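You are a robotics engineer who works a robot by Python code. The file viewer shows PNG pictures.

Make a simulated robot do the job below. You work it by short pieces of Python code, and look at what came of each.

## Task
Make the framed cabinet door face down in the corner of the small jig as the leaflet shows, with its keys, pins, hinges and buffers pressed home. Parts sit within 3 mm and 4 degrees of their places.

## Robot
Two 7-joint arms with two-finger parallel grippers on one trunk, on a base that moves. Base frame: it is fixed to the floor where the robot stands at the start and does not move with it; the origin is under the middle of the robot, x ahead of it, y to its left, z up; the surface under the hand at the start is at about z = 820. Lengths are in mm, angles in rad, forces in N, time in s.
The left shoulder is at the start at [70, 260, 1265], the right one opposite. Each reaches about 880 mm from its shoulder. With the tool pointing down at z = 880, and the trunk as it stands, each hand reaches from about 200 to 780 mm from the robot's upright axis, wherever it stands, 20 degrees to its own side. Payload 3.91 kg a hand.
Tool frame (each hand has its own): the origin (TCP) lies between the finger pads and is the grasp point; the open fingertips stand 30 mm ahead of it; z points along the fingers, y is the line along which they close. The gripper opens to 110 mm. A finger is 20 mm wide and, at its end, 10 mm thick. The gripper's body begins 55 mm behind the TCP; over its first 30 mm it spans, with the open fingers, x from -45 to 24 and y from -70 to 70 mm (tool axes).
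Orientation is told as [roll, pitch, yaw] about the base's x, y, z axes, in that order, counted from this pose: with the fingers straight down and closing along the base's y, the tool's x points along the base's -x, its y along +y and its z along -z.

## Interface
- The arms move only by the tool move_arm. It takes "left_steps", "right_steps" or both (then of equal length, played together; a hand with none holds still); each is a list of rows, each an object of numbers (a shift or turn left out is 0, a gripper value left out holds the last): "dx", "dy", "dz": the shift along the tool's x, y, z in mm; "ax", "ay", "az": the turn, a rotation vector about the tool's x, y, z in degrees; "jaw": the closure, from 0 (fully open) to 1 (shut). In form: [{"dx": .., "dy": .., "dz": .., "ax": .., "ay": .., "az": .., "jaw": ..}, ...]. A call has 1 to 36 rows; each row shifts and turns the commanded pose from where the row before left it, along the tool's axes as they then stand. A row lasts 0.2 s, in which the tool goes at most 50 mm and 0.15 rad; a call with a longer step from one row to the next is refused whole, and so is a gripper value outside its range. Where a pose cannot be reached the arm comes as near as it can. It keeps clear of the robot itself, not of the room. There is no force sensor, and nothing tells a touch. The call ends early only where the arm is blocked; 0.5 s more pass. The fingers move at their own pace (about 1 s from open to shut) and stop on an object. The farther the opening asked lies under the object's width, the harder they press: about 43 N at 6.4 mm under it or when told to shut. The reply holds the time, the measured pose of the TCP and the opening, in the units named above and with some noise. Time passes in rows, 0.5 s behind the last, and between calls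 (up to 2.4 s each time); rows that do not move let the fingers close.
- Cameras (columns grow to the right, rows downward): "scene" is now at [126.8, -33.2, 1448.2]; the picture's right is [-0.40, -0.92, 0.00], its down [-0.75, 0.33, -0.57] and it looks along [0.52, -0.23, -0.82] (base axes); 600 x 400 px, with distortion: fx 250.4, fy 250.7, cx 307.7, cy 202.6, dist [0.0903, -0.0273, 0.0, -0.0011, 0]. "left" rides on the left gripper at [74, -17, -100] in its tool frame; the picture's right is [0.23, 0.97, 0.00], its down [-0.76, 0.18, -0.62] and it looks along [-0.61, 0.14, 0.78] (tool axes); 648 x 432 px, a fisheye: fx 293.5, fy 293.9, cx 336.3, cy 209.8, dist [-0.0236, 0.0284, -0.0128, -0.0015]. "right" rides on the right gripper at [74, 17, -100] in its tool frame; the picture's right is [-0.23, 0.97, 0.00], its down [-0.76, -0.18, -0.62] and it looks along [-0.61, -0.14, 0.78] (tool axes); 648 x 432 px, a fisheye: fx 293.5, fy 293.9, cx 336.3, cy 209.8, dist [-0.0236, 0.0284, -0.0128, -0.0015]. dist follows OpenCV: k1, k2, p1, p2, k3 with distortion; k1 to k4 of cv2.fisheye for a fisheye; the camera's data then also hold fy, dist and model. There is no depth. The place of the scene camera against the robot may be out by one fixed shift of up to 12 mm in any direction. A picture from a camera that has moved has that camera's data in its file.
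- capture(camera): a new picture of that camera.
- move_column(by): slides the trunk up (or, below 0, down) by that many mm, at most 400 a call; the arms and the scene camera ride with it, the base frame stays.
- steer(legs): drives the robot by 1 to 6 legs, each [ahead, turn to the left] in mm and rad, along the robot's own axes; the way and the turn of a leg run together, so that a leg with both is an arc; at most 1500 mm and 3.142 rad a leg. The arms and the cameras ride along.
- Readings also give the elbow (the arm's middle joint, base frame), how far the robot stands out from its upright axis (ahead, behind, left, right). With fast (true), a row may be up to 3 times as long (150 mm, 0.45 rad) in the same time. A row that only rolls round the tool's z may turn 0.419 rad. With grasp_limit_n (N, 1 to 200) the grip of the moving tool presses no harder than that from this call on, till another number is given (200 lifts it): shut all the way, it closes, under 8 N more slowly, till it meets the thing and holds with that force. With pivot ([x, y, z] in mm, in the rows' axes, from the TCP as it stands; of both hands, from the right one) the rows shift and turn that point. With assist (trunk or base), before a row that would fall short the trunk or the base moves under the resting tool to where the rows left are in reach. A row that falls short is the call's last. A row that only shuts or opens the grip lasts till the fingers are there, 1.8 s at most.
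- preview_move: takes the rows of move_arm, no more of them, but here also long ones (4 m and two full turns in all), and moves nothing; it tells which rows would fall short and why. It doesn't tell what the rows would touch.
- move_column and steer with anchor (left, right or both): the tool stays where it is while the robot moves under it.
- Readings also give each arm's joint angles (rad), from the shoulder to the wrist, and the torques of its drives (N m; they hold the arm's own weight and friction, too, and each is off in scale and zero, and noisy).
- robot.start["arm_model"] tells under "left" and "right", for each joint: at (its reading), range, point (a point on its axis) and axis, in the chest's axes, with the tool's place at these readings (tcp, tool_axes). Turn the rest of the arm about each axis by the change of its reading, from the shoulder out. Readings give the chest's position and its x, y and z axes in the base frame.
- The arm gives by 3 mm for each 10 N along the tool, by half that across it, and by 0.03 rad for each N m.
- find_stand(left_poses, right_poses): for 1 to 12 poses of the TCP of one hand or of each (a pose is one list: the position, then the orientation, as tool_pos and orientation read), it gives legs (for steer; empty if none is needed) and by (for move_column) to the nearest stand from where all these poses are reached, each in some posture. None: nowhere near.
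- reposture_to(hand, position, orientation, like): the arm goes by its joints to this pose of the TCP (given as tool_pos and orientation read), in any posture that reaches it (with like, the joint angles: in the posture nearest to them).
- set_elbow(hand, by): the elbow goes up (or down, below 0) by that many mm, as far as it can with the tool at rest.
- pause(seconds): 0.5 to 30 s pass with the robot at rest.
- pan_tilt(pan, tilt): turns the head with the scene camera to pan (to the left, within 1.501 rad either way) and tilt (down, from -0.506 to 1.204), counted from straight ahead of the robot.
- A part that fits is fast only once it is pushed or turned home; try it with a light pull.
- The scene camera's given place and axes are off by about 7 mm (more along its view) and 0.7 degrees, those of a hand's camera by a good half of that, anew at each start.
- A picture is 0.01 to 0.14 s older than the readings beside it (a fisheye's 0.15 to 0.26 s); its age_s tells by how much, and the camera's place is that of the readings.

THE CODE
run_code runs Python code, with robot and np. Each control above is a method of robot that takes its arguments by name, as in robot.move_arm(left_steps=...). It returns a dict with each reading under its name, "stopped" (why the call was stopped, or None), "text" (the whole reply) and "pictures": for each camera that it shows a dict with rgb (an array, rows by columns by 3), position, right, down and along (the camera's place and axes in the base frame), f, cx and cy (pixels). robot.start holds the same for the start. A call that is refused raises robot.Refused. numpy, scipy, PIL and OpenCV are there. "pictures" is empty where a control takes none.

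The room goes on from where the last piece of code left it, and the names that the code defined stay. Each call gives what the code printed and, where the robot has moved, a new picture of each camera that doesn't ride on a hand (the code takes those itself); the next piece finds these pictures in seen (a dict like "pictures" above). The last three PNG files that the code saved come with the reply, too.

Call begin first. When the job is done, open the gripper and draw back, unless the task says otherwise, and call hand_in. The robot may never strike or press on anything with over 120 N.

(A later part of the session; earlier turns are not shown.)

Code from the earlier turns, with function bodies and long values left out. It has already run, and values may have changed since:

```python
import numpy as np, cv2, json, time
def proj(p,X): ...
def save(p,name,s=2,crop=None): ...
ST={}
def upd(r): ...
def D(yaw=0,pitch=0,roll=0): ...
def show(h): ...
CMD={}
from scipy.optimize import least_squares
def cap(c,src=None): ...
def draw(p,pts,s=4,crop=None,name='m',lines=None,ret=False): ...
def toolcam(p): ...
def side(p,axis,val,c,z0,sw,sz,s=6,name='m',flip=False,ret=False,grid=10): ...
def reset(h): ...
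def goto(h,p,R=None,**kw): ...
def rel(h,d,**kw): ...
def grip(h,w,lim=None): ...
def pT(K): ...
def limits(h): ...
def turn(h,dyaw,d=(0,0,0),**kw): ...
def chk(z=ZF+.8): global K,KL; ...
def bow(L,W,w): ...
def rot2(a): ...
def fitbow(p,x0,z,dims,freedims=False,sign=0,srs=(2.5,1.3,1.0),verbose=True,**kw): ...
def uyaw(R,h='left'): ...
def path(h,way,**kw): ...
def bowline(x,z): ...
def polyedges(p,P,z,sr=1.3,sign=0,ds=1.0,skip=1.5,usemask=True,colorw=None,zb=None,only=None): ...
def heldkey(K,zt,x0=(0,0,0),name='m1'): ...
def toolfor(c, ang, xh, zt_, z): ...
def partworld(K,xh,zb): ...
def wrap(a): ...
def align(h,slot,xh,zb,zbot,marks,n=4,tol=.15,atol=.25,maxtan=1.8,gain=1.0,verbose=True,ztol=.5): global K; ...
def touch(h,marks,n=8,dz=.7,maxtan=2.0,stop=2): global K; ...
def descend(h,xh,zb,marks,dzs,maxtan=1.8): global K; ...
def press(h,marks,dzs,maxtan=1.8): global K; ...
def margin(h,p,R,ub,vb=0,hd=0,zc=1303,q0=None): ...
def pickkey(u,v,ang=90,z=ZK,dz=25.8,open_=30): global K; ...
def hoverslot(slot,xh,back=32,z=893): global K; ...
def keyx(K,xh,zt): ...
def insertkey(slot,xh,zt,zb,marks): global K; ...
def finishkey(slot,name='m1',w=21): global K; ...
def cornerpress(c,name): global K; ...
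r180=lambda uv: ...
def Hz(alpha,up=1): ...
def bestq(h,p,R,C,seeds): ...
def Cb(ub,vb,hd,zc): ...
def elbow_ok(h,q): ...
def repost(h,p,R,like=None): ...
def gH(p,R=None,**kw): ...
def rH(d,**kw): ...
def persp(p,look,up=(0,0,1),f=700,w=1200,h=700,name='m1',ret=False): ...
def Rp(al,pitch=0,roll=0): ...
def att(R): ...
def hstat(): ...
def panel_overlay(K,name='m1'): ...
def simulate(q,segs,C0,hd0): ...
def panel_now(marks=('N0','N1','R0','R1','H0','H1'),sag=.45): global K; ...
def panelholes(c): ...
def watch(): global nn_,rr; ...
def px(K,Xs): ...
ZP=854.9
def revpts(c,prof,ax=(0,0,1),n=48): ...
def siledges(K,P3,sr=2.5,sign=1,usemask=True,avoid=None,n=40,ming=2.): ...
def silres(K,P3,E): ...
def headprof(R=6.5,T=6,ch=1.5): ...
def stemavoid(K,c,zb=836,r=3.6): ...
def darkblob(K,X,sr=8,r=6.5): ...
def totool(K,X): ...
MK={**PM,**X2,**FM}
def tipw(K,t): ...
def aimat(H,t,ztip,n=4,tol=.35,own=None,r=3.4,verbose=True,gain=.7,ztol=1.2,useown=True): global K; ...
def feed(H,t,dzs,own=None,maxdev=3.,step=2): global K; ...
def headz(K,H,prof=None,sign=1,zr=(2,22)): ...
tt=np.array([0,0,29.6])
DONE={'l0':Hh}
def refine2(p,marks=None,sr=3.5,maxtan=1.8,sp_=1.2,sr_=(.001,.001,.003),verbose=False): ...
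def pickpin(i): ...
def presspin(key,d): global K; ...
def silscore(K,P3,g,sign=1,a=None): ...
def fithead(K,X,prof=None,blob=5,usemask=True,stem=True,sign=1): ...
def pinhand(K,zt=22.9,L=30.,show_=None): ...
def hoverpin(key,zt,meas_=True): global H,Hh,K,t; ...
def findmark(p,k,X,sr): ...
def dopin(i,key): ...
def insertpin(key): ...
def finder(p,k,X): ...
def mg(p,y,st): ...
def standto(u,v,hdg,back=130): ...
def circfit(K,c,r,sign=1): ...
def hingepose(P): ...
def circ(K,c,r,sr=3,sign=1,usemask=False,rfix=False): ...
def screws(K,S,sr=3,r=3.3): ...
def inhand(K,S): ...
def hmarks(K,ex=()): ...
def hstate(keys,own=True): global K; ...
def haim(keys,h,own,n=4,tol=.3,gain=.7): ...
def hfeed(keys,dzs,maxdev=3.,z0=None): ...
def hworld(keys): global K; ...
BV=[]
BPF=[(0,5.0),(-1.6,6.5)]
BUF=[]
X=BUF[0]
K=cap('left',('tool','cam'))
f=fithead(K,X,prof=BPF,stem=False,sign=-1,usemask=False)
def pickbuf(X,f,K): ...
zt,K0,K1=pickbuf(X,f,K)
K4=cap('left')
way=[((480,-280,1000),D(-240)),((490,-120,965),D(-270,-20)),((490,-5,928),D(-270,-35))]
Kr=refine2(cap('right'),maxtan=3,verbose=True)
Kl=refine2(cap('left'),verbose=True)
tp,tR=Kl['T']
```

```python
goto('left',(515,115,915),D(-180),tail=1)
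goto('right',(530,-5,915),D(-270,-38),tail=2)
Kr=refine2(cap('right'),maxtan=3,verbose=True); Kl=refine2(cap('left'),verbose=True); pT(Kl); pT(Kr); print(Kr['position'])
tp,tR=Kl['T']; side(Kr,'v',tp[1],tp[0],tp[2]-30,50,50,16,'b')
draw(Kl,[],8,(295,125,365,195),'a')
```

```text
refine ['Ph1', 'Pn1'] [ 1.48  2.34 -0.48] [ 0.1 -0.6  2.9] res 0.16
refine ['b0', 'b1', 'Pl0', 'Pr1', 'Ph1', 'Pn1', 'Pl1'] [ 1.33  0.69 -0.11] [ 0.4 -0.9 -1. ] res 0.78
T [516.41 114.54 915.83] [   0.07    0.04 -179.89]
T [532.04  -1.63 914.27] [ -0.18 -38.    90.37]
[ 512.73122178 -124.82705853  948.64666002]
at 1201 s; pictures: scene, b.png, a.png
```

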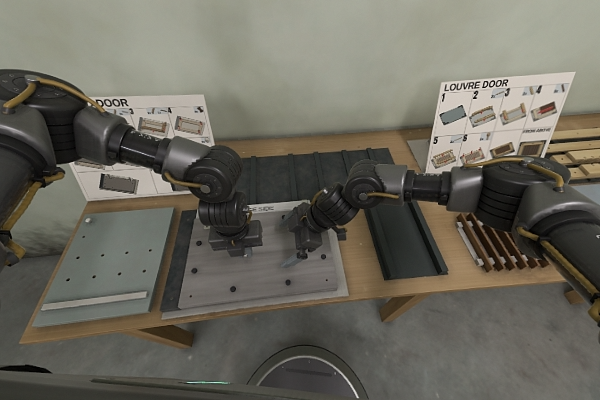

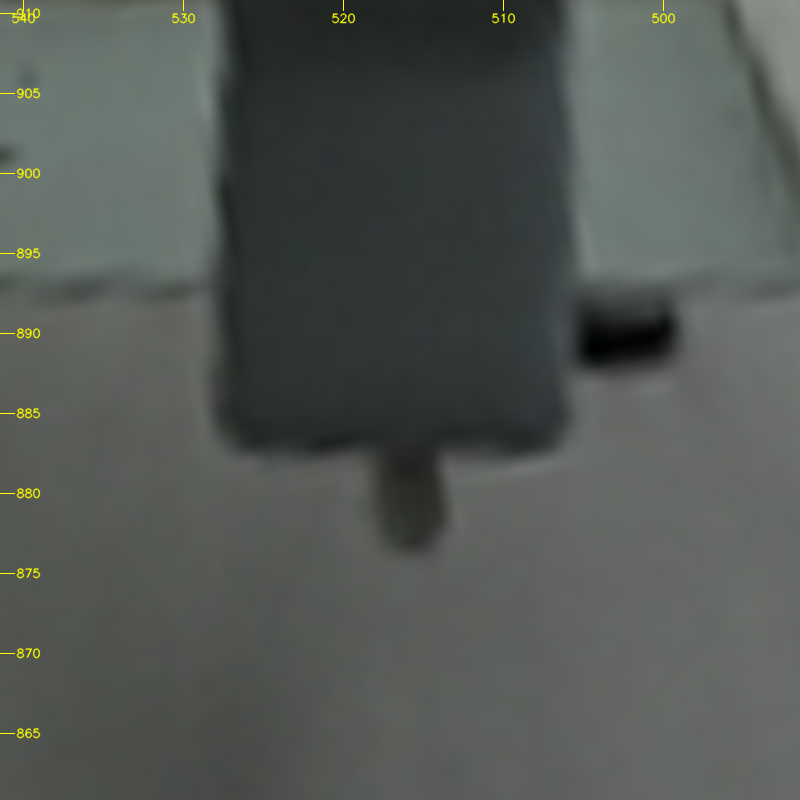

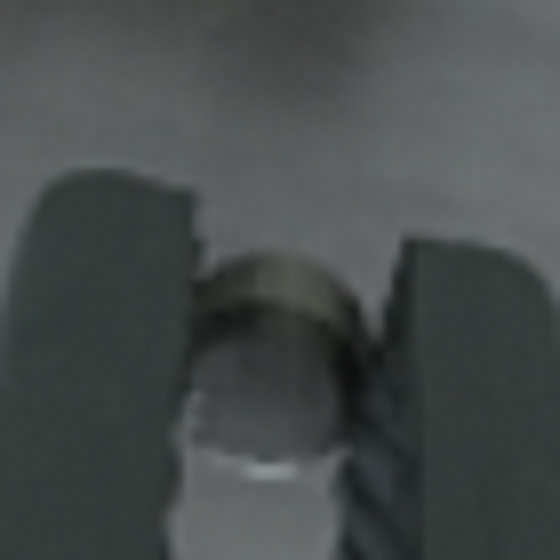

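```python
def bufhand(K,zt):
    T=toolcam(K); g=K['rgb'].astype(np.float32).mean(2); xs=np.arange(-5,5,.3); z=zt+8; prof=[(0,6.5)]
    c=np.array([xs[np.argmax([silscore(T,revpts([x,.1,z],prof,(0,0,-1)),g,a=np.arange(-125,-40,5)) for x in xs])],.1,z])
    for it in range(3):
        E=siledges(T,revpts(c,prof,(0,0,-1),n=96),usemask=False,n=72,sr=1.8,ming=1); a=np.degrees(np.arctan2(E[:,1],E[:,0])); E=E[abs(a+82)<48]
        s=least_squares(lambda x:silres(T,revpts([x[0],x[1],z],prof,(0,0,-1),n=96),E),c[:2],loss='cauchy',f_scale=.2); c=np.array([*s.x,z])
    print('rim',c.round(2),len(E),np.abs(s.fun).mean().round(2)); return c
bufhand(Kl,21.4); bufhand(K4,21.4)
path('right',[((500,-130,975),D(-270,-20)),((450,-380,1020),D(-220))])
t=np.array([-.6,.2,39.3]); key='b1'; H=MK[key].copy()
q=H+np.array([-t[0],t[1],0])
path('left',[((q[0],q[1],925),D(-180)),((q[0],q[1],ZP+t[2]+16),D(-180),15)],tail=2,quiet=True)
e,Hh=aimat(H,t,ZP+16,own=key,tol=.4,n=4,r=2.8); print(limits('left'))
draw(K,[H,tipw(K,t)],8,(295,115,365,195),'a')
```

```text
rim [-0.16 -0.05 29.4 ] 19 0.14
rim [-0.15 -0.03 29.4 ] 19 0.17
 marks 2 tip [433.11 -91.57 869.18] own [0.25 0.45] 2.86 err [ 1.38 -0.77  1.72]
 marks 2 tip [434.74 -92.05 871.52] own [0.01 0.4 ] 2.74 err [-0.49 -0.34 -0.62]
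 marks 2 tip [435.06 -91.84 871.6 ] own [0.07 0.38] 2.75 err [-0.75 -0.57 -0.7 ]
 marks 2 tip [435.11 -91.91 870.38] own [0.04 0.38] 2.74 err [-0.83 -0.51  0.52]
 marks 2 tip [434.28 -93.2  870.77] own [0.15 0.39] 2.77 err [0.11 0.8  0.13]
[1.54806 0.26343 0.56863 0.74127 0.26508 1.77813 2.46797]
at 1209 s; pictures: scene, a.png
```

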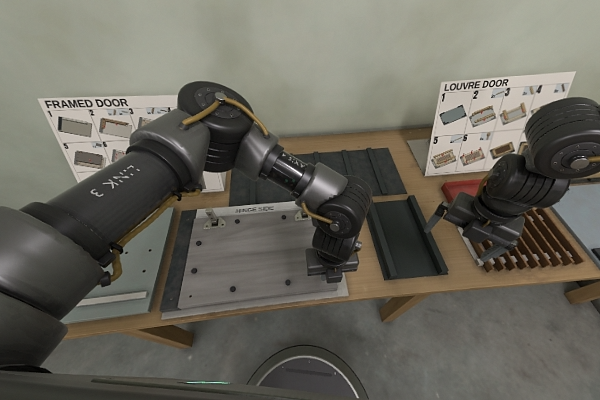

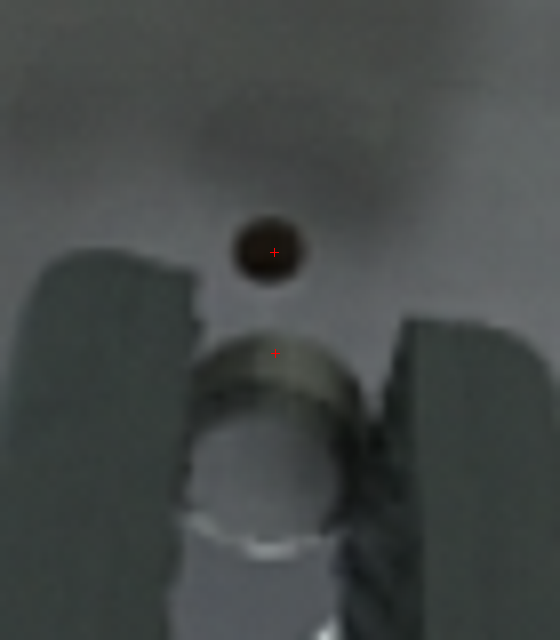

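```python
t=np.array([-.4,.15,39.3])
rel('left',[0,.4,-13],free=False,quiet=True,tail=2,step=5)
aimat(Hh,t,ZP+3,own=key,useown=False,tol=.35,n=5,gain=.6)
ok=feed(Hh,t,[0,2,2,1.5,1.5,2],own=key,maxdev=2.6); print(ok)
draw(K,[H,tipw(K,t)],8,(295,115,365,195),'a')
```

```text
marks 2 tip [434.56 -92.32 858.43] own None None err [-0.17 -0.08 -0.53]
 down 0 depth -3.51 off [0.16 0.08] lag 0.0 2 [19.35, -1.5, 7.16, 2.26, 0.05, -0.03] 11.9
 down 2 depth -0.87 off [ 0.63 -0.31] lag -0.64 2 [19.17, -2.01, 7.5, 1.85, -0.07, 0.1] 11.9
 down 2 depth 1.39 off [0.57 0.53] lag -0.9 2 [19.17, -1.22, 7.09, 2.02, 0.01, 0.03] 11.9
 down 1.5 depth 2.49 off [0.4  0.34] lag -0.5 2 [19.34, -2.25, 7.95, 1.68, 0.01, 0.06] 11.9
 down 1.5 depth 3.54 off [0.29 0.89] lag -0.05 2 [19.01, -2.62, 7.89, 1.64, -0.12, -0.05] 11.8
 down 2 depth 6.0 off [0.24 0.53] lag -0.51 2 [19.35, -2.12, 7.75, 2.0, 0.0, -0.02] 11.8
True
at 1214 s; pictures: scene, a.png
```

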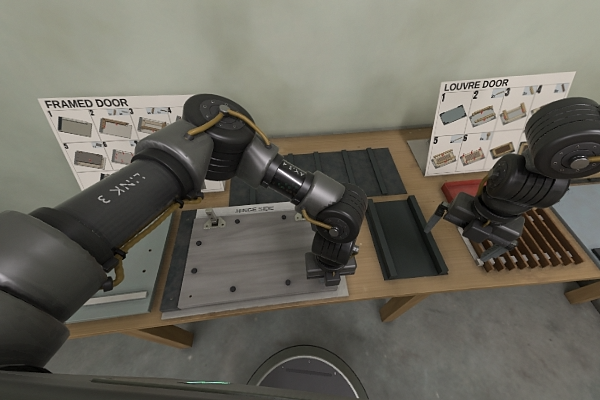

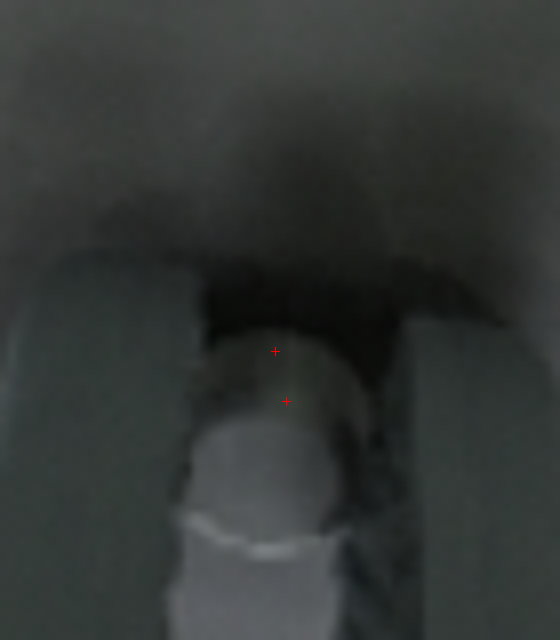

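```python
ok=feed(Hh,t,[0,2,2,1.5],own=key,maxdev=2.5)
def pressbuf(key):
    global K
    lag=K['T'][0][2]-CMD['left'][0][2]
    rel('left',[0,0,max(lag-.8,0)],free=False,quiet=True,tail=1,step=3)
    grip('left',30)
    rel('left',[0,0,18],free=False,quiet=True,tail=2,step=10)
    K=refine2(cap('left',('tool','cam')),{k:v for k,v in MK.items() if k!=key}); c,n,r=headz(K,Hh,BPF,sign=-1); print('head',c,n,r)
    draw(K,[Hh],5,(270,100,390,220),'b')
    assert r<.5 and c[2]<ZP+13
    grip('left',0,60)
    aimat(Hh,tt,c[2]+3,own=key,useown=False,tol=1.2,n=2,ztol=1.5)
    feed(Hh,tt,[0,3,2,2,2,2,2,2,1.5],own=key,maxdev=9.5,step=2.5)
    rel('left',[0,0,26],free=False,quiet=True,tail=1,step=10); grip('left',32,20)
    K=refine2(cap('left',('tool','cam')),{k:v for k,v in MK.items() if k!=key}); c,n,r=headz(K,Hh,BPF,sign=-1); print('FINAL',key,c,n,r,'above panel',round(c[2]-ZP,2))
    MK.pop(key,None); DONE[key]=Hh
    draw(K,[Hh],5,(270,100,390,220),'a')
pressbuf(key)
```

```text
down 0 depth 6.03 off [0.2  0.57] lag 0.0 2 [19.35, -2.12, 7.75, 2.0, 0.0, -0.02] 11.8
 down 2 depth 8.11 off [0.26 0.37] lag -0.08 2 [19.0, -2.47, 7.16, 1.38, 0.06, -0.07] 11.8
 down 2 depth 9.38 off [-0.21  0.04] lag 0.65 2 [19.65, -1.51, 7.28, 1.23, -0.01, -0.5] 11.8
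 down 1.5 depth 9.43 off [-0.19  0.  ] lag 2.1 2 [18.73, -0.95, 6.39, 1.06, 0.01, -0.5] 11.6
left width 29.4
head [434.36 -93.69 863.38] 35 0.28
left width 0.1
 marks 1 tip [436.48 -92.24 872.57] own None None err [-2.09 -0.16 -6.19]
 marks 2 tip [433.37 -91.46 865.13] own None None err [ 1.02 -0.94  1.25]
 marks 1 tip [434.74 -92.96 866.49] own None None err [-0.35  0.56 -0.11]
 down 0 depth -11.57 off [ 0.37 -0.54] lag 0.0 1 [19.36, -2.81, 7.34, 2.12, -0.01, 0.06] 0.1
 down 3 depth -9.12 off [-0.28  0.08] lag 0.55 1 [19.42, -2.53, 7.33, 1.69, 0.06, 0.05] 0.1
 down 2 depth -9.06 off [-0.25 -0.02] lag 2.49 1 [18.11, -2.27, 6.56, 1.8, 0.2, -0.01] 0.1
 down 2 depth -9.03 off [-0.23 -0.03] lag 4.46 1 [15.44, -2.27, 5.42, 1.19, 0.57, -0.09] 0.1
 down 2 depth -8.93 off [-0.37  0.02] lag 6.36 1 [15.6, -1.92, 4.8, 0.83, 0.53, 0.02] 0.1
 down 2 depth -7.43 off [-1.36  0.91] lag 6.86 2 [14.33, -2.19, 4.17, 1.01, 0.53, -0.09] 0.1
 down 2 depth -7.28 off [-1.54  0.81] lag 8.71 2 [13.03, -1.5, 3.05, 0.58, 0.74, -0.13] 0.1
 down 2 depth -8.76 off [-0.63 -0.15] lag 12.19 1 [11.11, -1.93, 2.39, 0.58, 0.86, -0.2] 0.1
left width 32.2
FINAL b1 [433.97 -92.45 862.57] 39 0.26 above panel 7.67
at 1230 s; pictures: scene, b.png, a.png
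```

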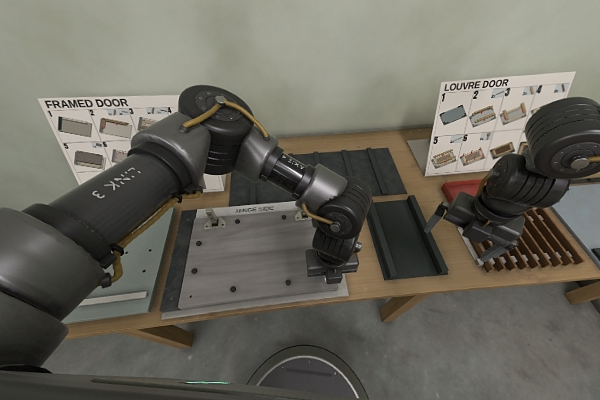

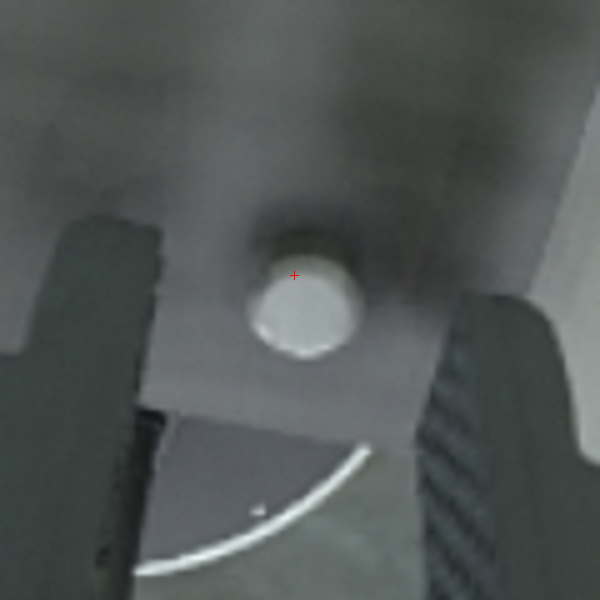

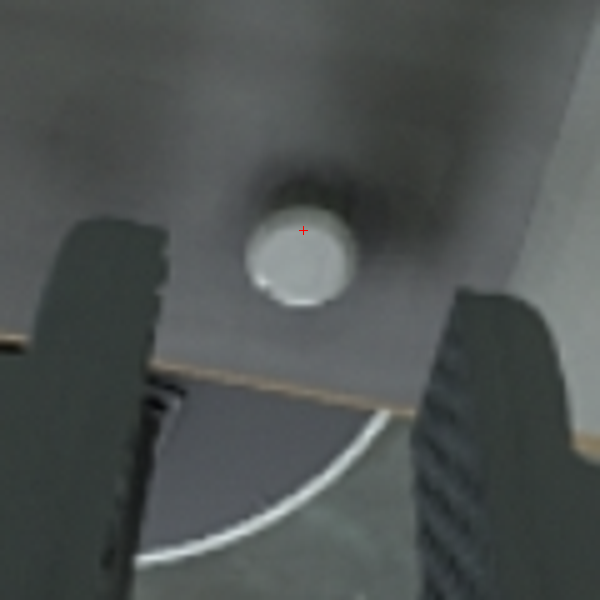

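```python
X=BUF[1]; p=CMD['left'][0]
path('left',[((p[0],p[1],930),D(-180)),((530,150,935),D(-180)),((540,400,935),D(-180)),((X[0],X[1],925),D(-180)),((X[0],X[1],893),D(-180),15)],tail=2); print(limits('left'))
K=cap('left',('tool','cam')); f=fithead(K,X,prof=BPF,stem=False,sign=-1,usemask=False); print(f,totool(K,f[0]))
assert np.hypot(*totool(K,f[0])[:2])<4
zt,K0,K1=pickbuf(X,f,K); print(zt)
path('left',[((540,400,930),D(-180)),((530,200,925),D(-180))],tail=2)
K5=cap('left'); c=bufhand(K5,zt)
save(np.hstack([draw(k,[],6,(295,115,365,195),None,ret=True) for k in (K0,K5,K4)]),'a',1)
```

```text
[1.60906 1.35043 0.38263 0.65809 0.55108 1.52713 1.58797]
(array([697.6168982 , 578.07632769, 848.43955299]), 35, np.float64(0.2731391261992278)) [ 2.43221646  2.19799082 44.05989927]
low [-1.01 -0.65 23.17] (31, np.float64(0.3781247179297312))
low [-0.09  0.17 22.95] (31, np.float64(0.4059772618627462))
left width 11.9
22.294575266132597
rim [ 0.07  0.13 30.29] 19 0.1
at 1244 s; pictures: scene, a.png
```

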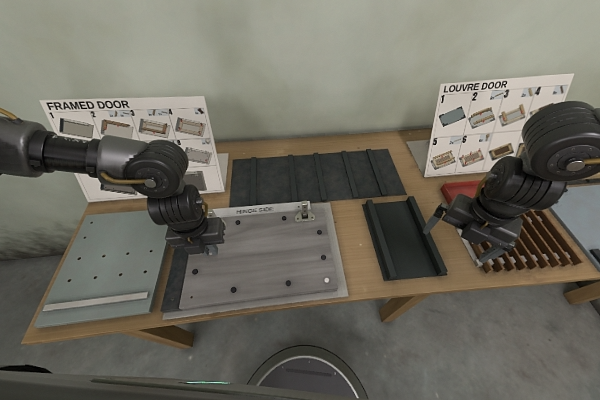

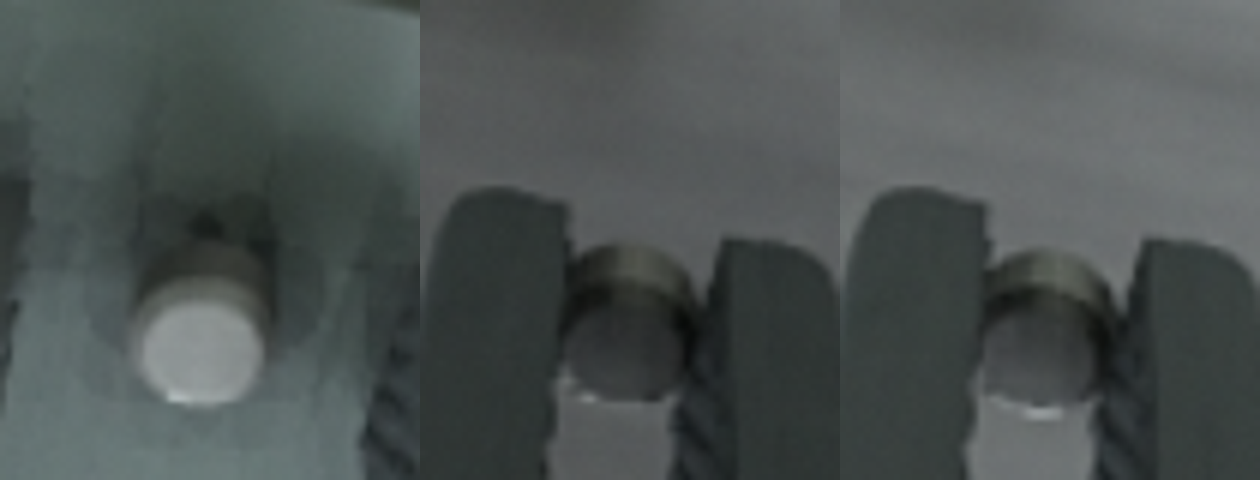

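```python
t=np.array([-.2,.2,zt+17.9]); key='b0'; H=MK[key].copy()
q=H+np.array([-t[0],t[1],0])
way=[((q[0],q[1],915),D(-180)),((q[0],q[1],ZP+t[2]+16),D(-180),15)]
path('left',way,dry=True)
path('left',way,tail=2,quiet=True); print(limits('left'))
e,Hh=aimat(H,t,ZP+16,own=key,tol=.4,n=3,r=2.8); refine2(cap('left'),verbose=True)
draw(K,[H,tipw(K,t)],8,(295,115,365,195),'a'); save(K,'b',1.5)
```

```text
4 every row is in reach
[1.67206 1.29843 0.53763 0.15727 0.28308 1.42213 2.98497]
 marks 3 tip [435.3  252.77 870.54] own [-0.17  0.34] 2.73 err [-1.09 -1.71  0.36]
 marks 2 tip [434.55 251.36 869.82] own [-0.66  0.05] 2.71 err [-0.83 -0.59  1.08]
 marks 3 tip [434.3  251.34 870.05] own [-0.21  0.34] 2.74 err [-0.14 -0.28  0.85]
refine ['Pn0', 'Pn1', 'Pl1'] [ 1.52  1.82 -1.36] [ 0.2 -0.  -3. ] res 0.12
at 1247 s; pictures: scene, a.png, b.png
```

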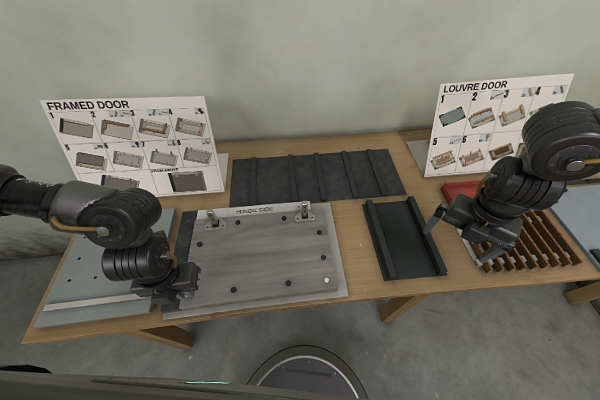

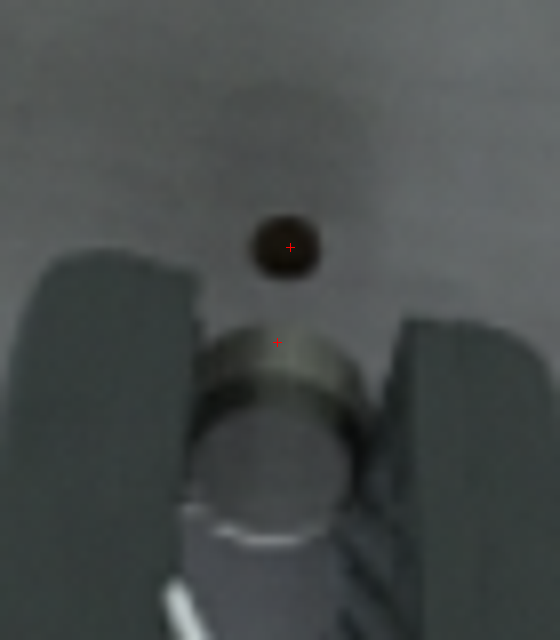

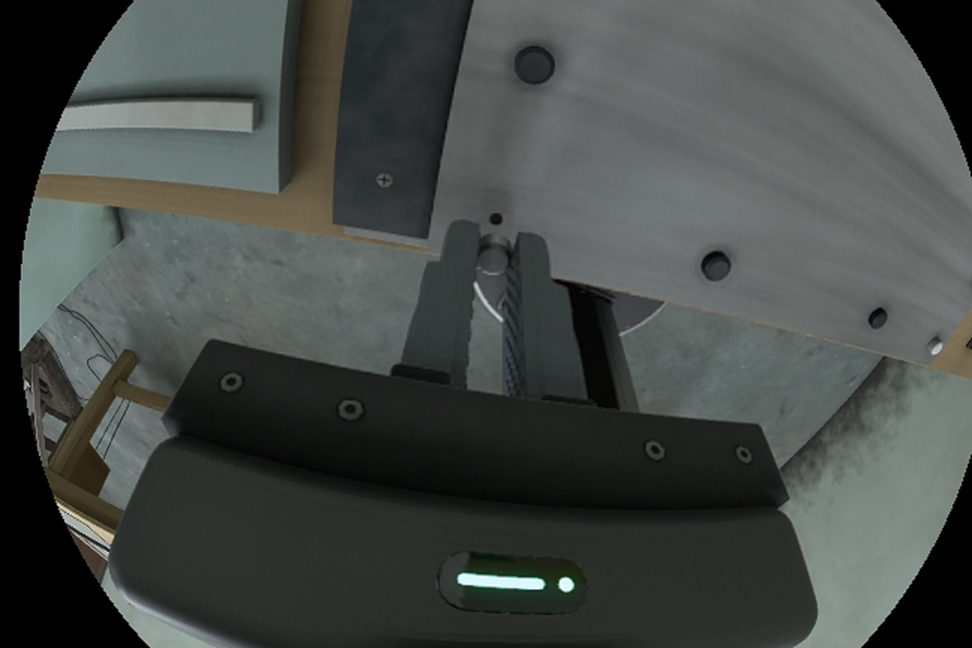

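```python
rel('left',[0,-.2,-12],free=False,quiet=True,tail=2,step=5)
aimat(Hh,t,ZP+3,own=key,useown=False,tol=.4,n=5,gain=.6)
ok=feed(Hh,t,[0,2,2,1.5,1.5,2],own=key,maxdev=2.6); print(ok)
if ok: ok=feed(Hh,t,[0,2,2,1.5],own=key,maxdev=2.5)
d=ZP-tipw(K,t)[2]; print(d)
if d>7.5: pressbuf(key)
```

```text
marks 2 tip [432.82 251.06 857.33] own None None err [1.34 0.   0.57]
 marks 1 tip [433.37 251.1  857.22] own None None err [ 0.79 -0.04  0.68]
 marks 1 tip [433.29 250.82 856.84] own None None err [0.87 0.24 1.06]
 marks 2 tip [434.59 252.04 857.99] own None None err [-0.43 -0.98 -0.09]
 marks 2 tip [435.52 250.73 857.65] own None None err [-1.35  0.33  0.25]
 marks 2 tip [433.97 250.71 857.58] own None None err [0.19 0.35 0.32]
 down 0 depth -2.69 off [-0.17 -0.33] lag 0.0 2 [13.39, 3.1, 5.5, 3.68, 0.07, 0.0] 11.9
 down 2 depth -0.89 off [-0.94 -0.51] lag 0.21 1 [14.21, 2.88, 5.25, 3.86, 0.04, 0.05] 11.9
 down 2 depth 0.51 off [ 0.   -0.35] lag 0.81 2 [14.12, 2.94, 5.06, 4.09, 0.02, 0.11] 11.9
 down 1.5 depth 2.42 off [-0.46  0.14] lag 0.39 1 [14.06, 3.93, 5.19, 4.05, -0.1, 0.09] 11.9
 down 1.5 depth 3.63 off [-0.83  0.29] lag 0.68 1 [14.35, 2.73, 5.12, 3.28, -0.2, 0.24] 11.9
 down 2 depth 5.64 off [-0.25  0.03] lag 0.67 2 [13.94, 4.19, 5.32, 3.99, -0.08, -0.01] 11.9
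True
 down 0 depth 5.66 off [-0.25  0.02] lag 0.0 2 [13.94, 4.19, 5.32, 3.99, -0.08, -0.01] 11.9
 down 2 depth 7.81 off [-0.95 -0.13] lag -0.15 1 [14.35, 2.78, 4.82, 4.15, 0.07, -0.1] 11.9
 down 2 depth 9.77 off [-1.16 -0.82] lag -0.11 1 [14.23, 3.29, 5.57, 3.85, 0.0, -0.03] 11.9
 down 1.5 depth 11.0 off [-1.36 -0.86] lag 0.15 1 [14.02, 3.91, 4.89, 4.31, -0.06, -0.04] 11.9
11.004580695564186
left width 29.8
head [433.39 250.18 862.43] 38 0.24
left width 0.0
 marks 2 tip [434.38 251.03 872.05] own None None err [-0.21  0.03 -6.62]
 marks 1 tip [433.57 250.99 865.97] own None None err [ 0.59  0.07 -0.54]
 down 0 depth -11.07 off [-0.59 -0.06] lag 0.0 1 [13.29, 4.26, 5.28, 4.13, 0.09, -0.04] 0.0
 down 3 depth -8.26 off [-0.43 -0.36] lag 0.19 1 [13.89, 3.36, 5.35, 4.06, 0.01, 0.09] 0.0
 down 2 depth -7.24 off [-0.31 -0.16] lag 1.18 1 [13.81, 3.22, 4.3, 3.46, 0.07, 0.12] 0.0
 down 2 depth -7.81 off [-0.03  0.24] lag 3.75 1 [12.43, 1.96, 3.72, 4.13, 0.26, 0.3] 0.0
 down 2 depth -7.72 off [-0.07  0.13] lag 5.65 1 [10.92, 2.46, 2.95, 2.5, 0.38, 0.43] 0.0
 down 2 depth -7.19 off [-0.24 -0.25] lag 7.13 1 [9.86, 1.31, 2.37, 2.45, 0.54, 0.43] 0.0
 down 2 depth -7.15 off [-0.19 -0.27] lag 9.08 1 [8.43, 2.86, 1.52, 1.06, 0.41, 0.31] 0.0
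 down 2 depth -7.24 off [ 0.4  -0.14] lag 11.17 2 [7.03, 1.7, 0.99, 0.05, 0.45, 0.25] 0.0
left width 32.0
FINAL b0 [434.09 250.57 863.9 ] 38 0.31 above panel 9.0
at 1268 s; pictures: scene, b.png, a.png
```

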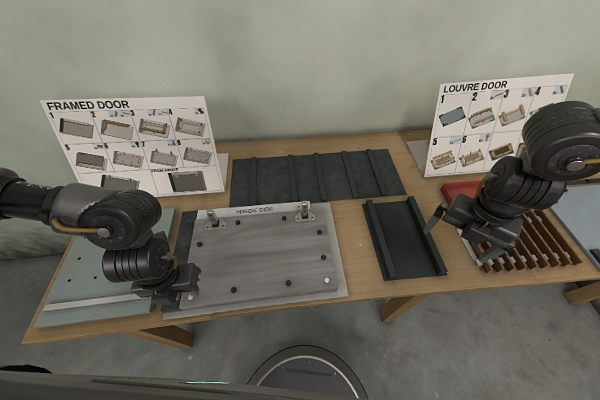

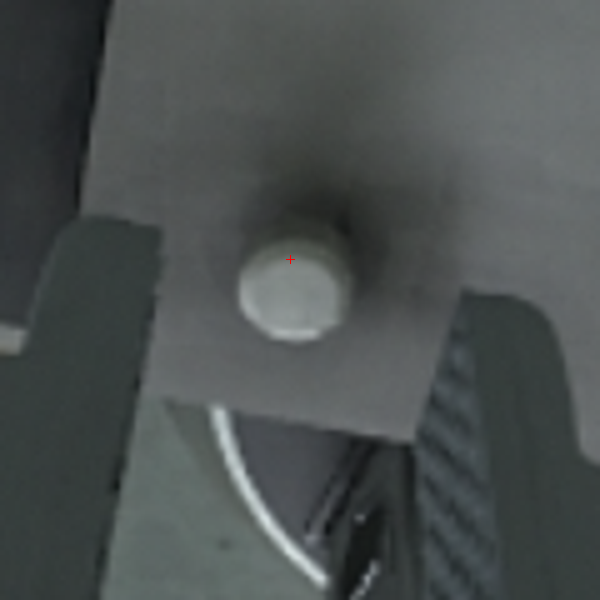

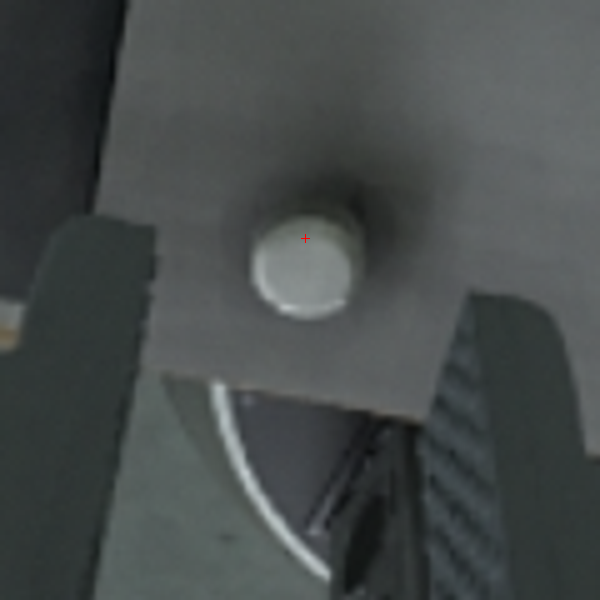

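```python
def pulltest(key,prof,sign,name='a'):
    global K
    Hh=DONE[key]; ex={k:v for k,v in MK.items() if k!='P'+key}
    K0=refine2(cap('left',('tool','cam')),ex); c0,_,_=headz(K0,Hh,prof,sign=sign)
    e=np.r_[c0[:2],ZP+29.6+2.2]-K0['T'][0]
    rel('left',e,step=8,tail=2,free=False,quiet=True)
    grip('left',0,2.5)
    for i in range(3):
        if ST['left_grip_width']>15.5: upd(robot.pause(seconds=1))
    Ka=refine2(cap('left',('tool','cam')),ex); w0=ST['left_grip_width']
    rel('left',[0,0,3.5],step=1.2,tail=2,free=False,quiet=True)
    Kb=refine2(cap('left',('tool','cam')),ex); w1=ST['left_grip_width']
    grip('left',32,20)
    rel('left',[0,0,-e[2]-3.5],step=8,tail=2,free=False,quiet=True)
    K=refine2(cap('left',('tool','cam')),ex); c1,_,_=headz(K,Hh,prof,sign=sign)
    print(key,'before',c0,'after',c1,'hand z',Ka['T'][0][2].round(2),Kb['T'][0][2].round(2),'w',w0,w1)
    im=np.hstack([draw(k,[],5,(295,125,365,195),None,ret=True) for k in (K0,Ka,Kb,K)]); save(im,name,1); return im
im=pulltest('b0',BPF,-1)
```

```text
left width 12.5
left width 32.0
b0 before [434.12 250.63 863.88] after [434.13 251.   862.62] hand z 886.63 890.04 w 12.5 12.5
at 1274 s; pictures: scene, a.png
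```

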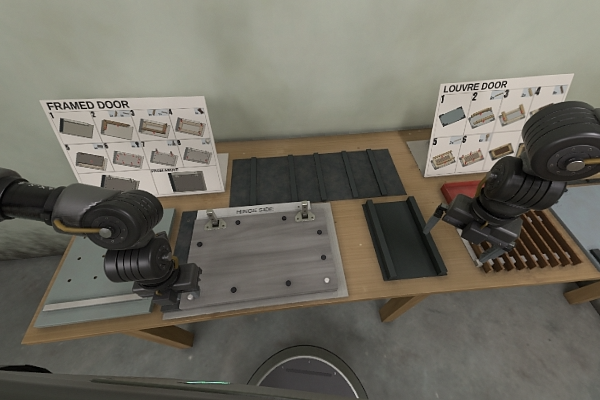

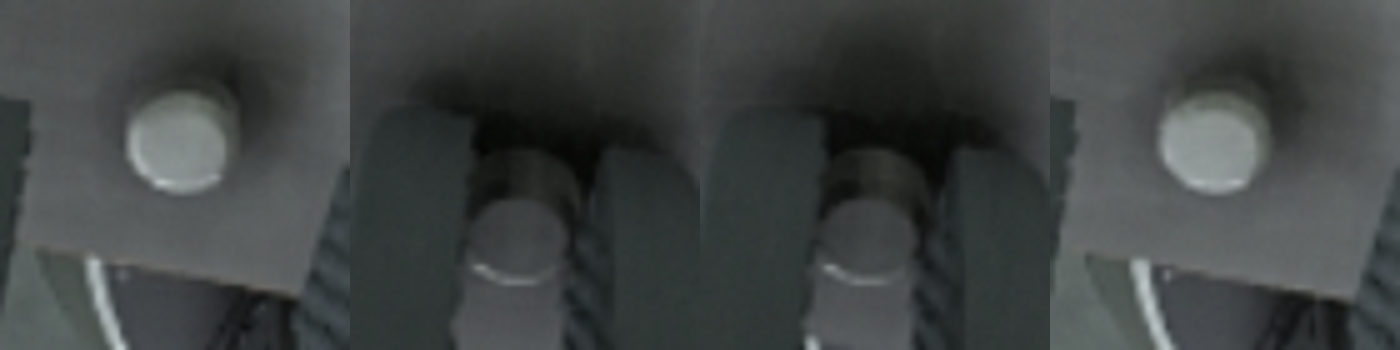

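```python
def pull2(key,prof,sign,lim=1,lift=4.5,name='a'):
    global K
    Hh=DONE[key]; ex={k:v for k,v in MK.items() if k!='P'+key}
    K0=refine2(cap('left',('tool','cam')),ex); c0,_,_=headz(K0,Hh,prof,sign=sign)
    e=np.r_[c0[:2],ZP+29.6+2.0]-K0['T'][0]
    rel('left',e,step=8,tail=2,free=False,quiet=True)
    grip('left',18,20); grip('left',0,lim)
    for i in range(5):
        if ST['left_grip_width']>14.2: upd(robot.pause(seconds=1))
    L=[cap('left',('tool','cam'))]; tq=[ST['left_joint torques'][:4]]
    for j in range(3):
        rel('left',[0,0,lift/3],tail=2,free=False,quiet=True); L.append(cap('left',('tool','cam'))); tq.append(ST['left_joint torques'][:4])
    grip('left',32,20); L.append(cap('left',('tool','cam'))); tq.append(ST['left_joint torques'][:4])
    for k,q in zip(L,tq): print(k['T'][0].round(2),k['w'],q)
    rel('left',[0,0,-e[2]-lift],step=8,tail=2,free=False,quiet=True)
    K=refine2(cap('left',('tool','cam')),ex); c1,_,_=headz(K,Hh,prof,sign=sign); print(c0,c1)
    im=np.hstack([draw(k,[],4,(295,125,365,195),None,ret=True) for k in L]); save(im,name,1); return L
L=pull2('b0',BPF,-1)
for k in L:
    out=[]
    for X in [MK['Pn0'],MK['Pl1']]:
        f=fithead(k,X,blob=4,stem=False,usemask=False); out.append(proj(k,f[0]).round(2).tolist())
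    f=circ(k,(437.6,298.4,846.3),3.2,4,sign=-1); out.append(None if f is None else proj(k,f[0]).round(2).tolist()); print(out)
```

```text
left width 20.1
left width 12.1
left width 32.1
[433.35 248.35 887.39] 12.1 [13.74, 3.68, 5.54, 4.2]
[433.08 249.42 887.86] 12.4 [14.91, 5.03, 5.98, 4.33]
[432.79 249.1  888.59] 12.5 [15.58, 3.99, 5.49, 4.46]
[432.15 249.49 893.01] 0.0 [13.58, 2.5, 5.17, 4.23]
[433.24 250.   892.36] 32.1 [14.22, 2.82, 5.29, 4.12]
[434.11 251.03 862.59] [434.12 250.94 862.69]
[[492.67, 199.45], [358.1, 47.5], [244.79, 133.99]]
[[492.47, 199.01], [358.02, 47.38], [245.27, 134.03]]
[[491.44, 198.01], [358.05, 47.18], [246.26, 133.83]]
[[489.56, 193.78], [357.49, 44.94], [247.72, 130.32]]
[[490.2, 195.45], [357.83, 45.97], [247.16, 131.9]]
at 1282 s; pictures: scene, a.png
```

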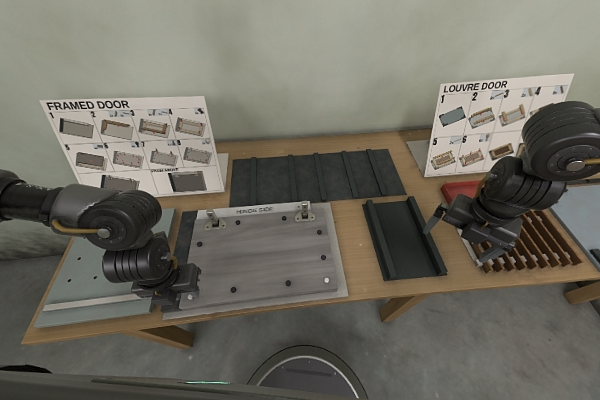

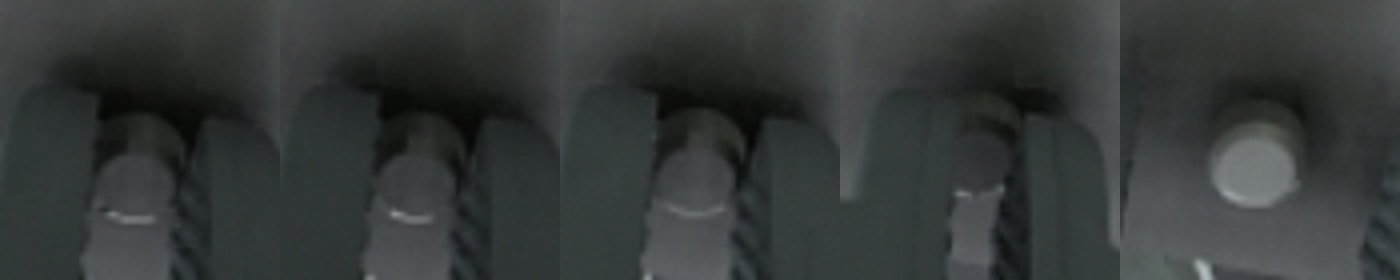

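```python
def repress(key,top_,lagmax=9.5):
    global K,Hh
    Hh=DONE[key]; grip('left',0,60)
    aimat(Hh,tt,top_+3,own='P'+key,useown=False,tol=1.2,n=2,ztol=1.5)
    feed(Hh,tt,[0,4,3,3,2.5,1.5],own='P'+key,maxdev=lagmax,step=2.5)
    rel('left',[0,0,26],free=False,quiet=True,tail=1,step=10); grip('left',32,20)
repress('b0',862.6)
H=DONE['b1']
path('left',[((450,240,918),D(-180)),((470,80,925),D(-180)),((H[0],H[1],925),D(-180)),((H[0],H[1],907),D(-180),12)],tail=2,quiet=True)
L=pull2('b1',BPF,-1)
```

```text
left width 0.0
 marks 3 tip [434.08 251.37 876.96] own None None err [  0.08  -0.31 -11.36]
 marks 1 tip [433.41 250.45 866.6 ] own None None err [ 0.75  0.61 -1.  ]
 down 0 depth -11.68 off [-0.73 -0.58] lag 0.0 1 [14.5, 3.97, 5.59, 4.27, 0.07, -0.04] 0.0
 down 4 depth -8.05 off [-1.37 -0.94] lag 0.37 1 [13.88, 3.94, 5.59, 3.8, 0.11, 0.02] 0.0
 down 3 depth -7.75 off [-1.08 -0.83] lag 3.07 2 [12.38, 2.6, 4.48, 2.81, 0.2, 0.0] 0.0
 down 3 depth -7.55 off [-1.15 -0.85] lag 5.87 2 [10.92, 2.55, 3.6, 1.52, 0.46, -0.02] 0.0
 down 2.5 depth -7.49 off [-1.08 -0.92] lag 8.31 2 [10.14, 2.14, 3.24, 0.5, 0.78, -0.38] 0.0
 down 1.5 depth -7.13 off [-1.49 -1.38] lag 9.45 1 [8.78, 1.86, 2.36, 0.44, 0.72, -0.17] 0.0
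left width 31.9
left width 18.4
left width 12.4
left width 32.2
[434.05 -94.2  887.49] 12.4 [18.83, -2.06, 7.37, 1.21]
[434.17 -94.27 887.6 ] 12.4 [20.18, -2.58, 8.65, 2.21]
[434.08 -94.64 888.76] 12.3 [19.1, -2.51, 6.99, 1.84]
[433.34 -94.49 891.71] 12.3 [19.17, -1.35, 7.88, 2.05]
[433.73 -94.63 890.26] 32.2 [18.65, -1.59, 7.34, 1.61]
[433.66 -92.51 861.84] [433.85 -92.42 862.28]
at 1302 s; pictures: scene, a.png
```

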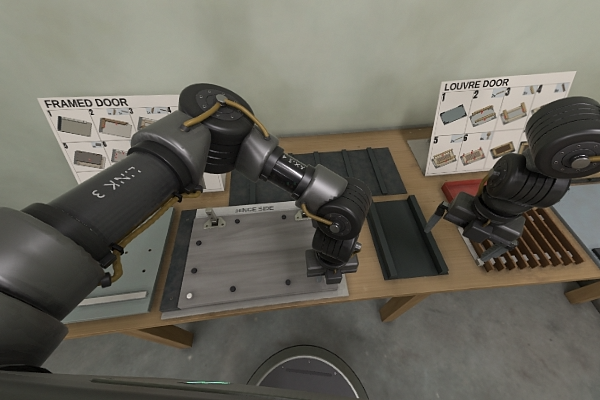

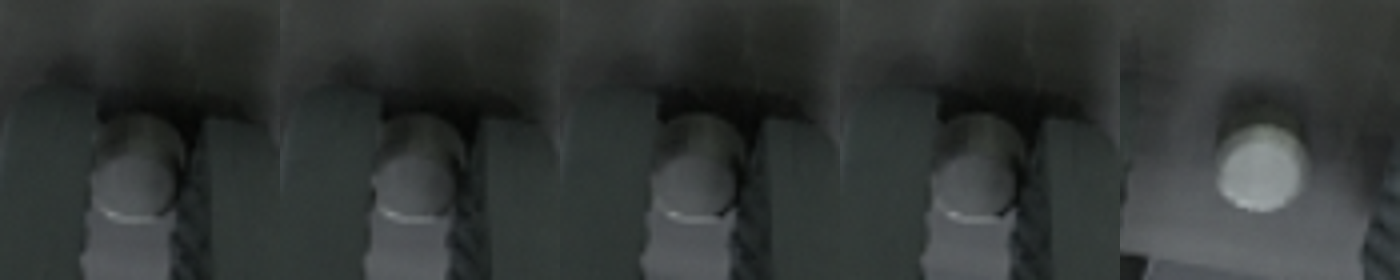

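```python
p=CMD['left'][0]
path('left',[((p[0],p[1],940),D(-180)),((500,200,985),D(-180))])
reset('right')
way=[((450,-300,1000),D(-250,-10)),((450,-170,960),D(-270,-45)),((451,-90,935),D(-270,-70)),((451,-75,903),D(-270,-70),10)]
path('right',way,dry=True)
```

```text
OFF [-3.5  2.2 -1.1] 0.2
19 every row is in reach
at 1304 s; pictures: scene
```

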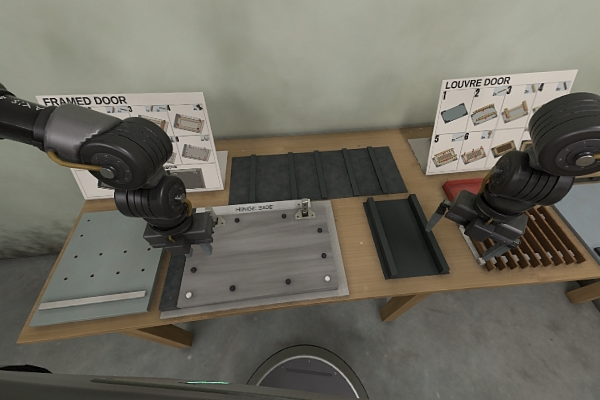

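```python
path('right',way[:3],tail=2); print(limits('right'),ST.get('right_elbow'))
Kr=cap('right'); pT(Kr); print(Kr['position']); save(Kr,'a',2)
Kl=cap('left')
```

```text
OFF [ 3.2 -1.7  0.8] 0.1
[2.03206 1.01943 0.87663 0.73527 1.15208 1.68913 2.27897] [110.8, -591.5, 1136.7]
T [453.61 -90.91 935.97] [  0.1  -70.04  89.88]
[ 433.77451986 -213.52870362  899.87422425]
at 1307 s; pictures: scene, a.png
```

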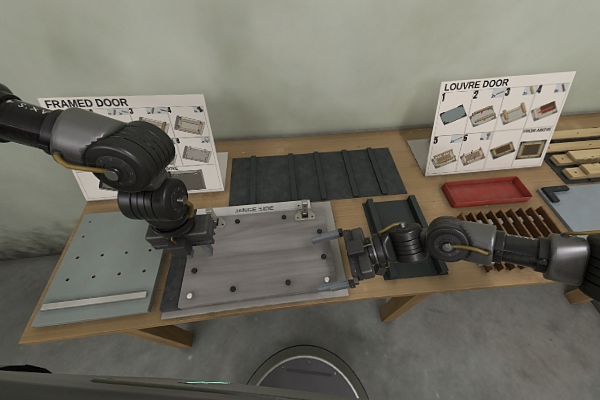

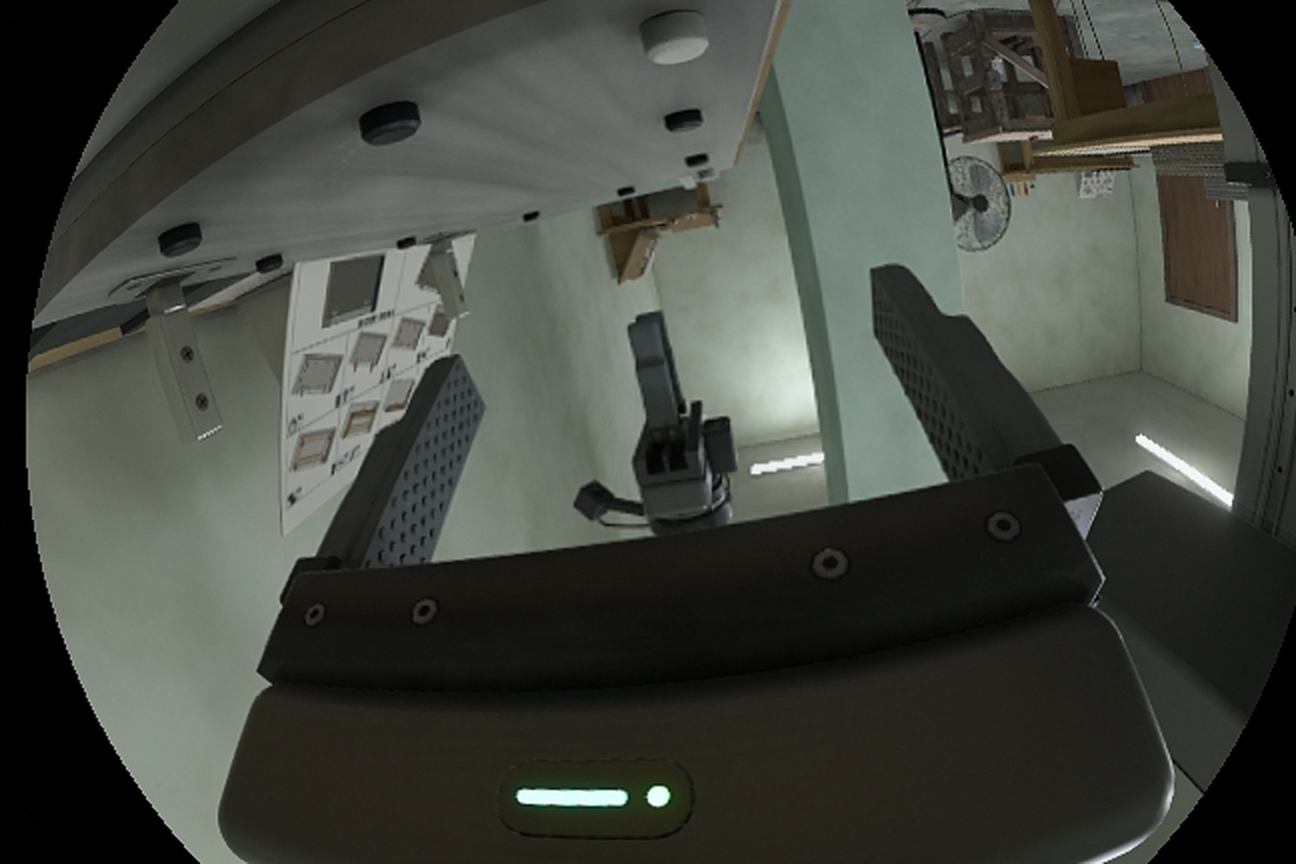

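```python
goto('right',(451,-72,899),D(-270,-70),step=10,tail=2)
Kr=cap('right'); pT(Kr); print(Kr['position'])
a=side(Kr,'v',-92.5,434,858,36,24,24,None,ret=True); b=side(Kr,'v',-93.3,498,858,36,24,24,None,ret=True)
save(np.vstack([a,b]),'a',1)
persp(Kr,(560,20,865),f=700,w=1400,h=500,name='b')
```

```text
T [450.94 -71.08 898.39] [  0.03 -69.94  89.93]
[ 431.07449068 -193.75397244  862.49762941]
at 1309 s; pictures: scene, a.png, b.png
```

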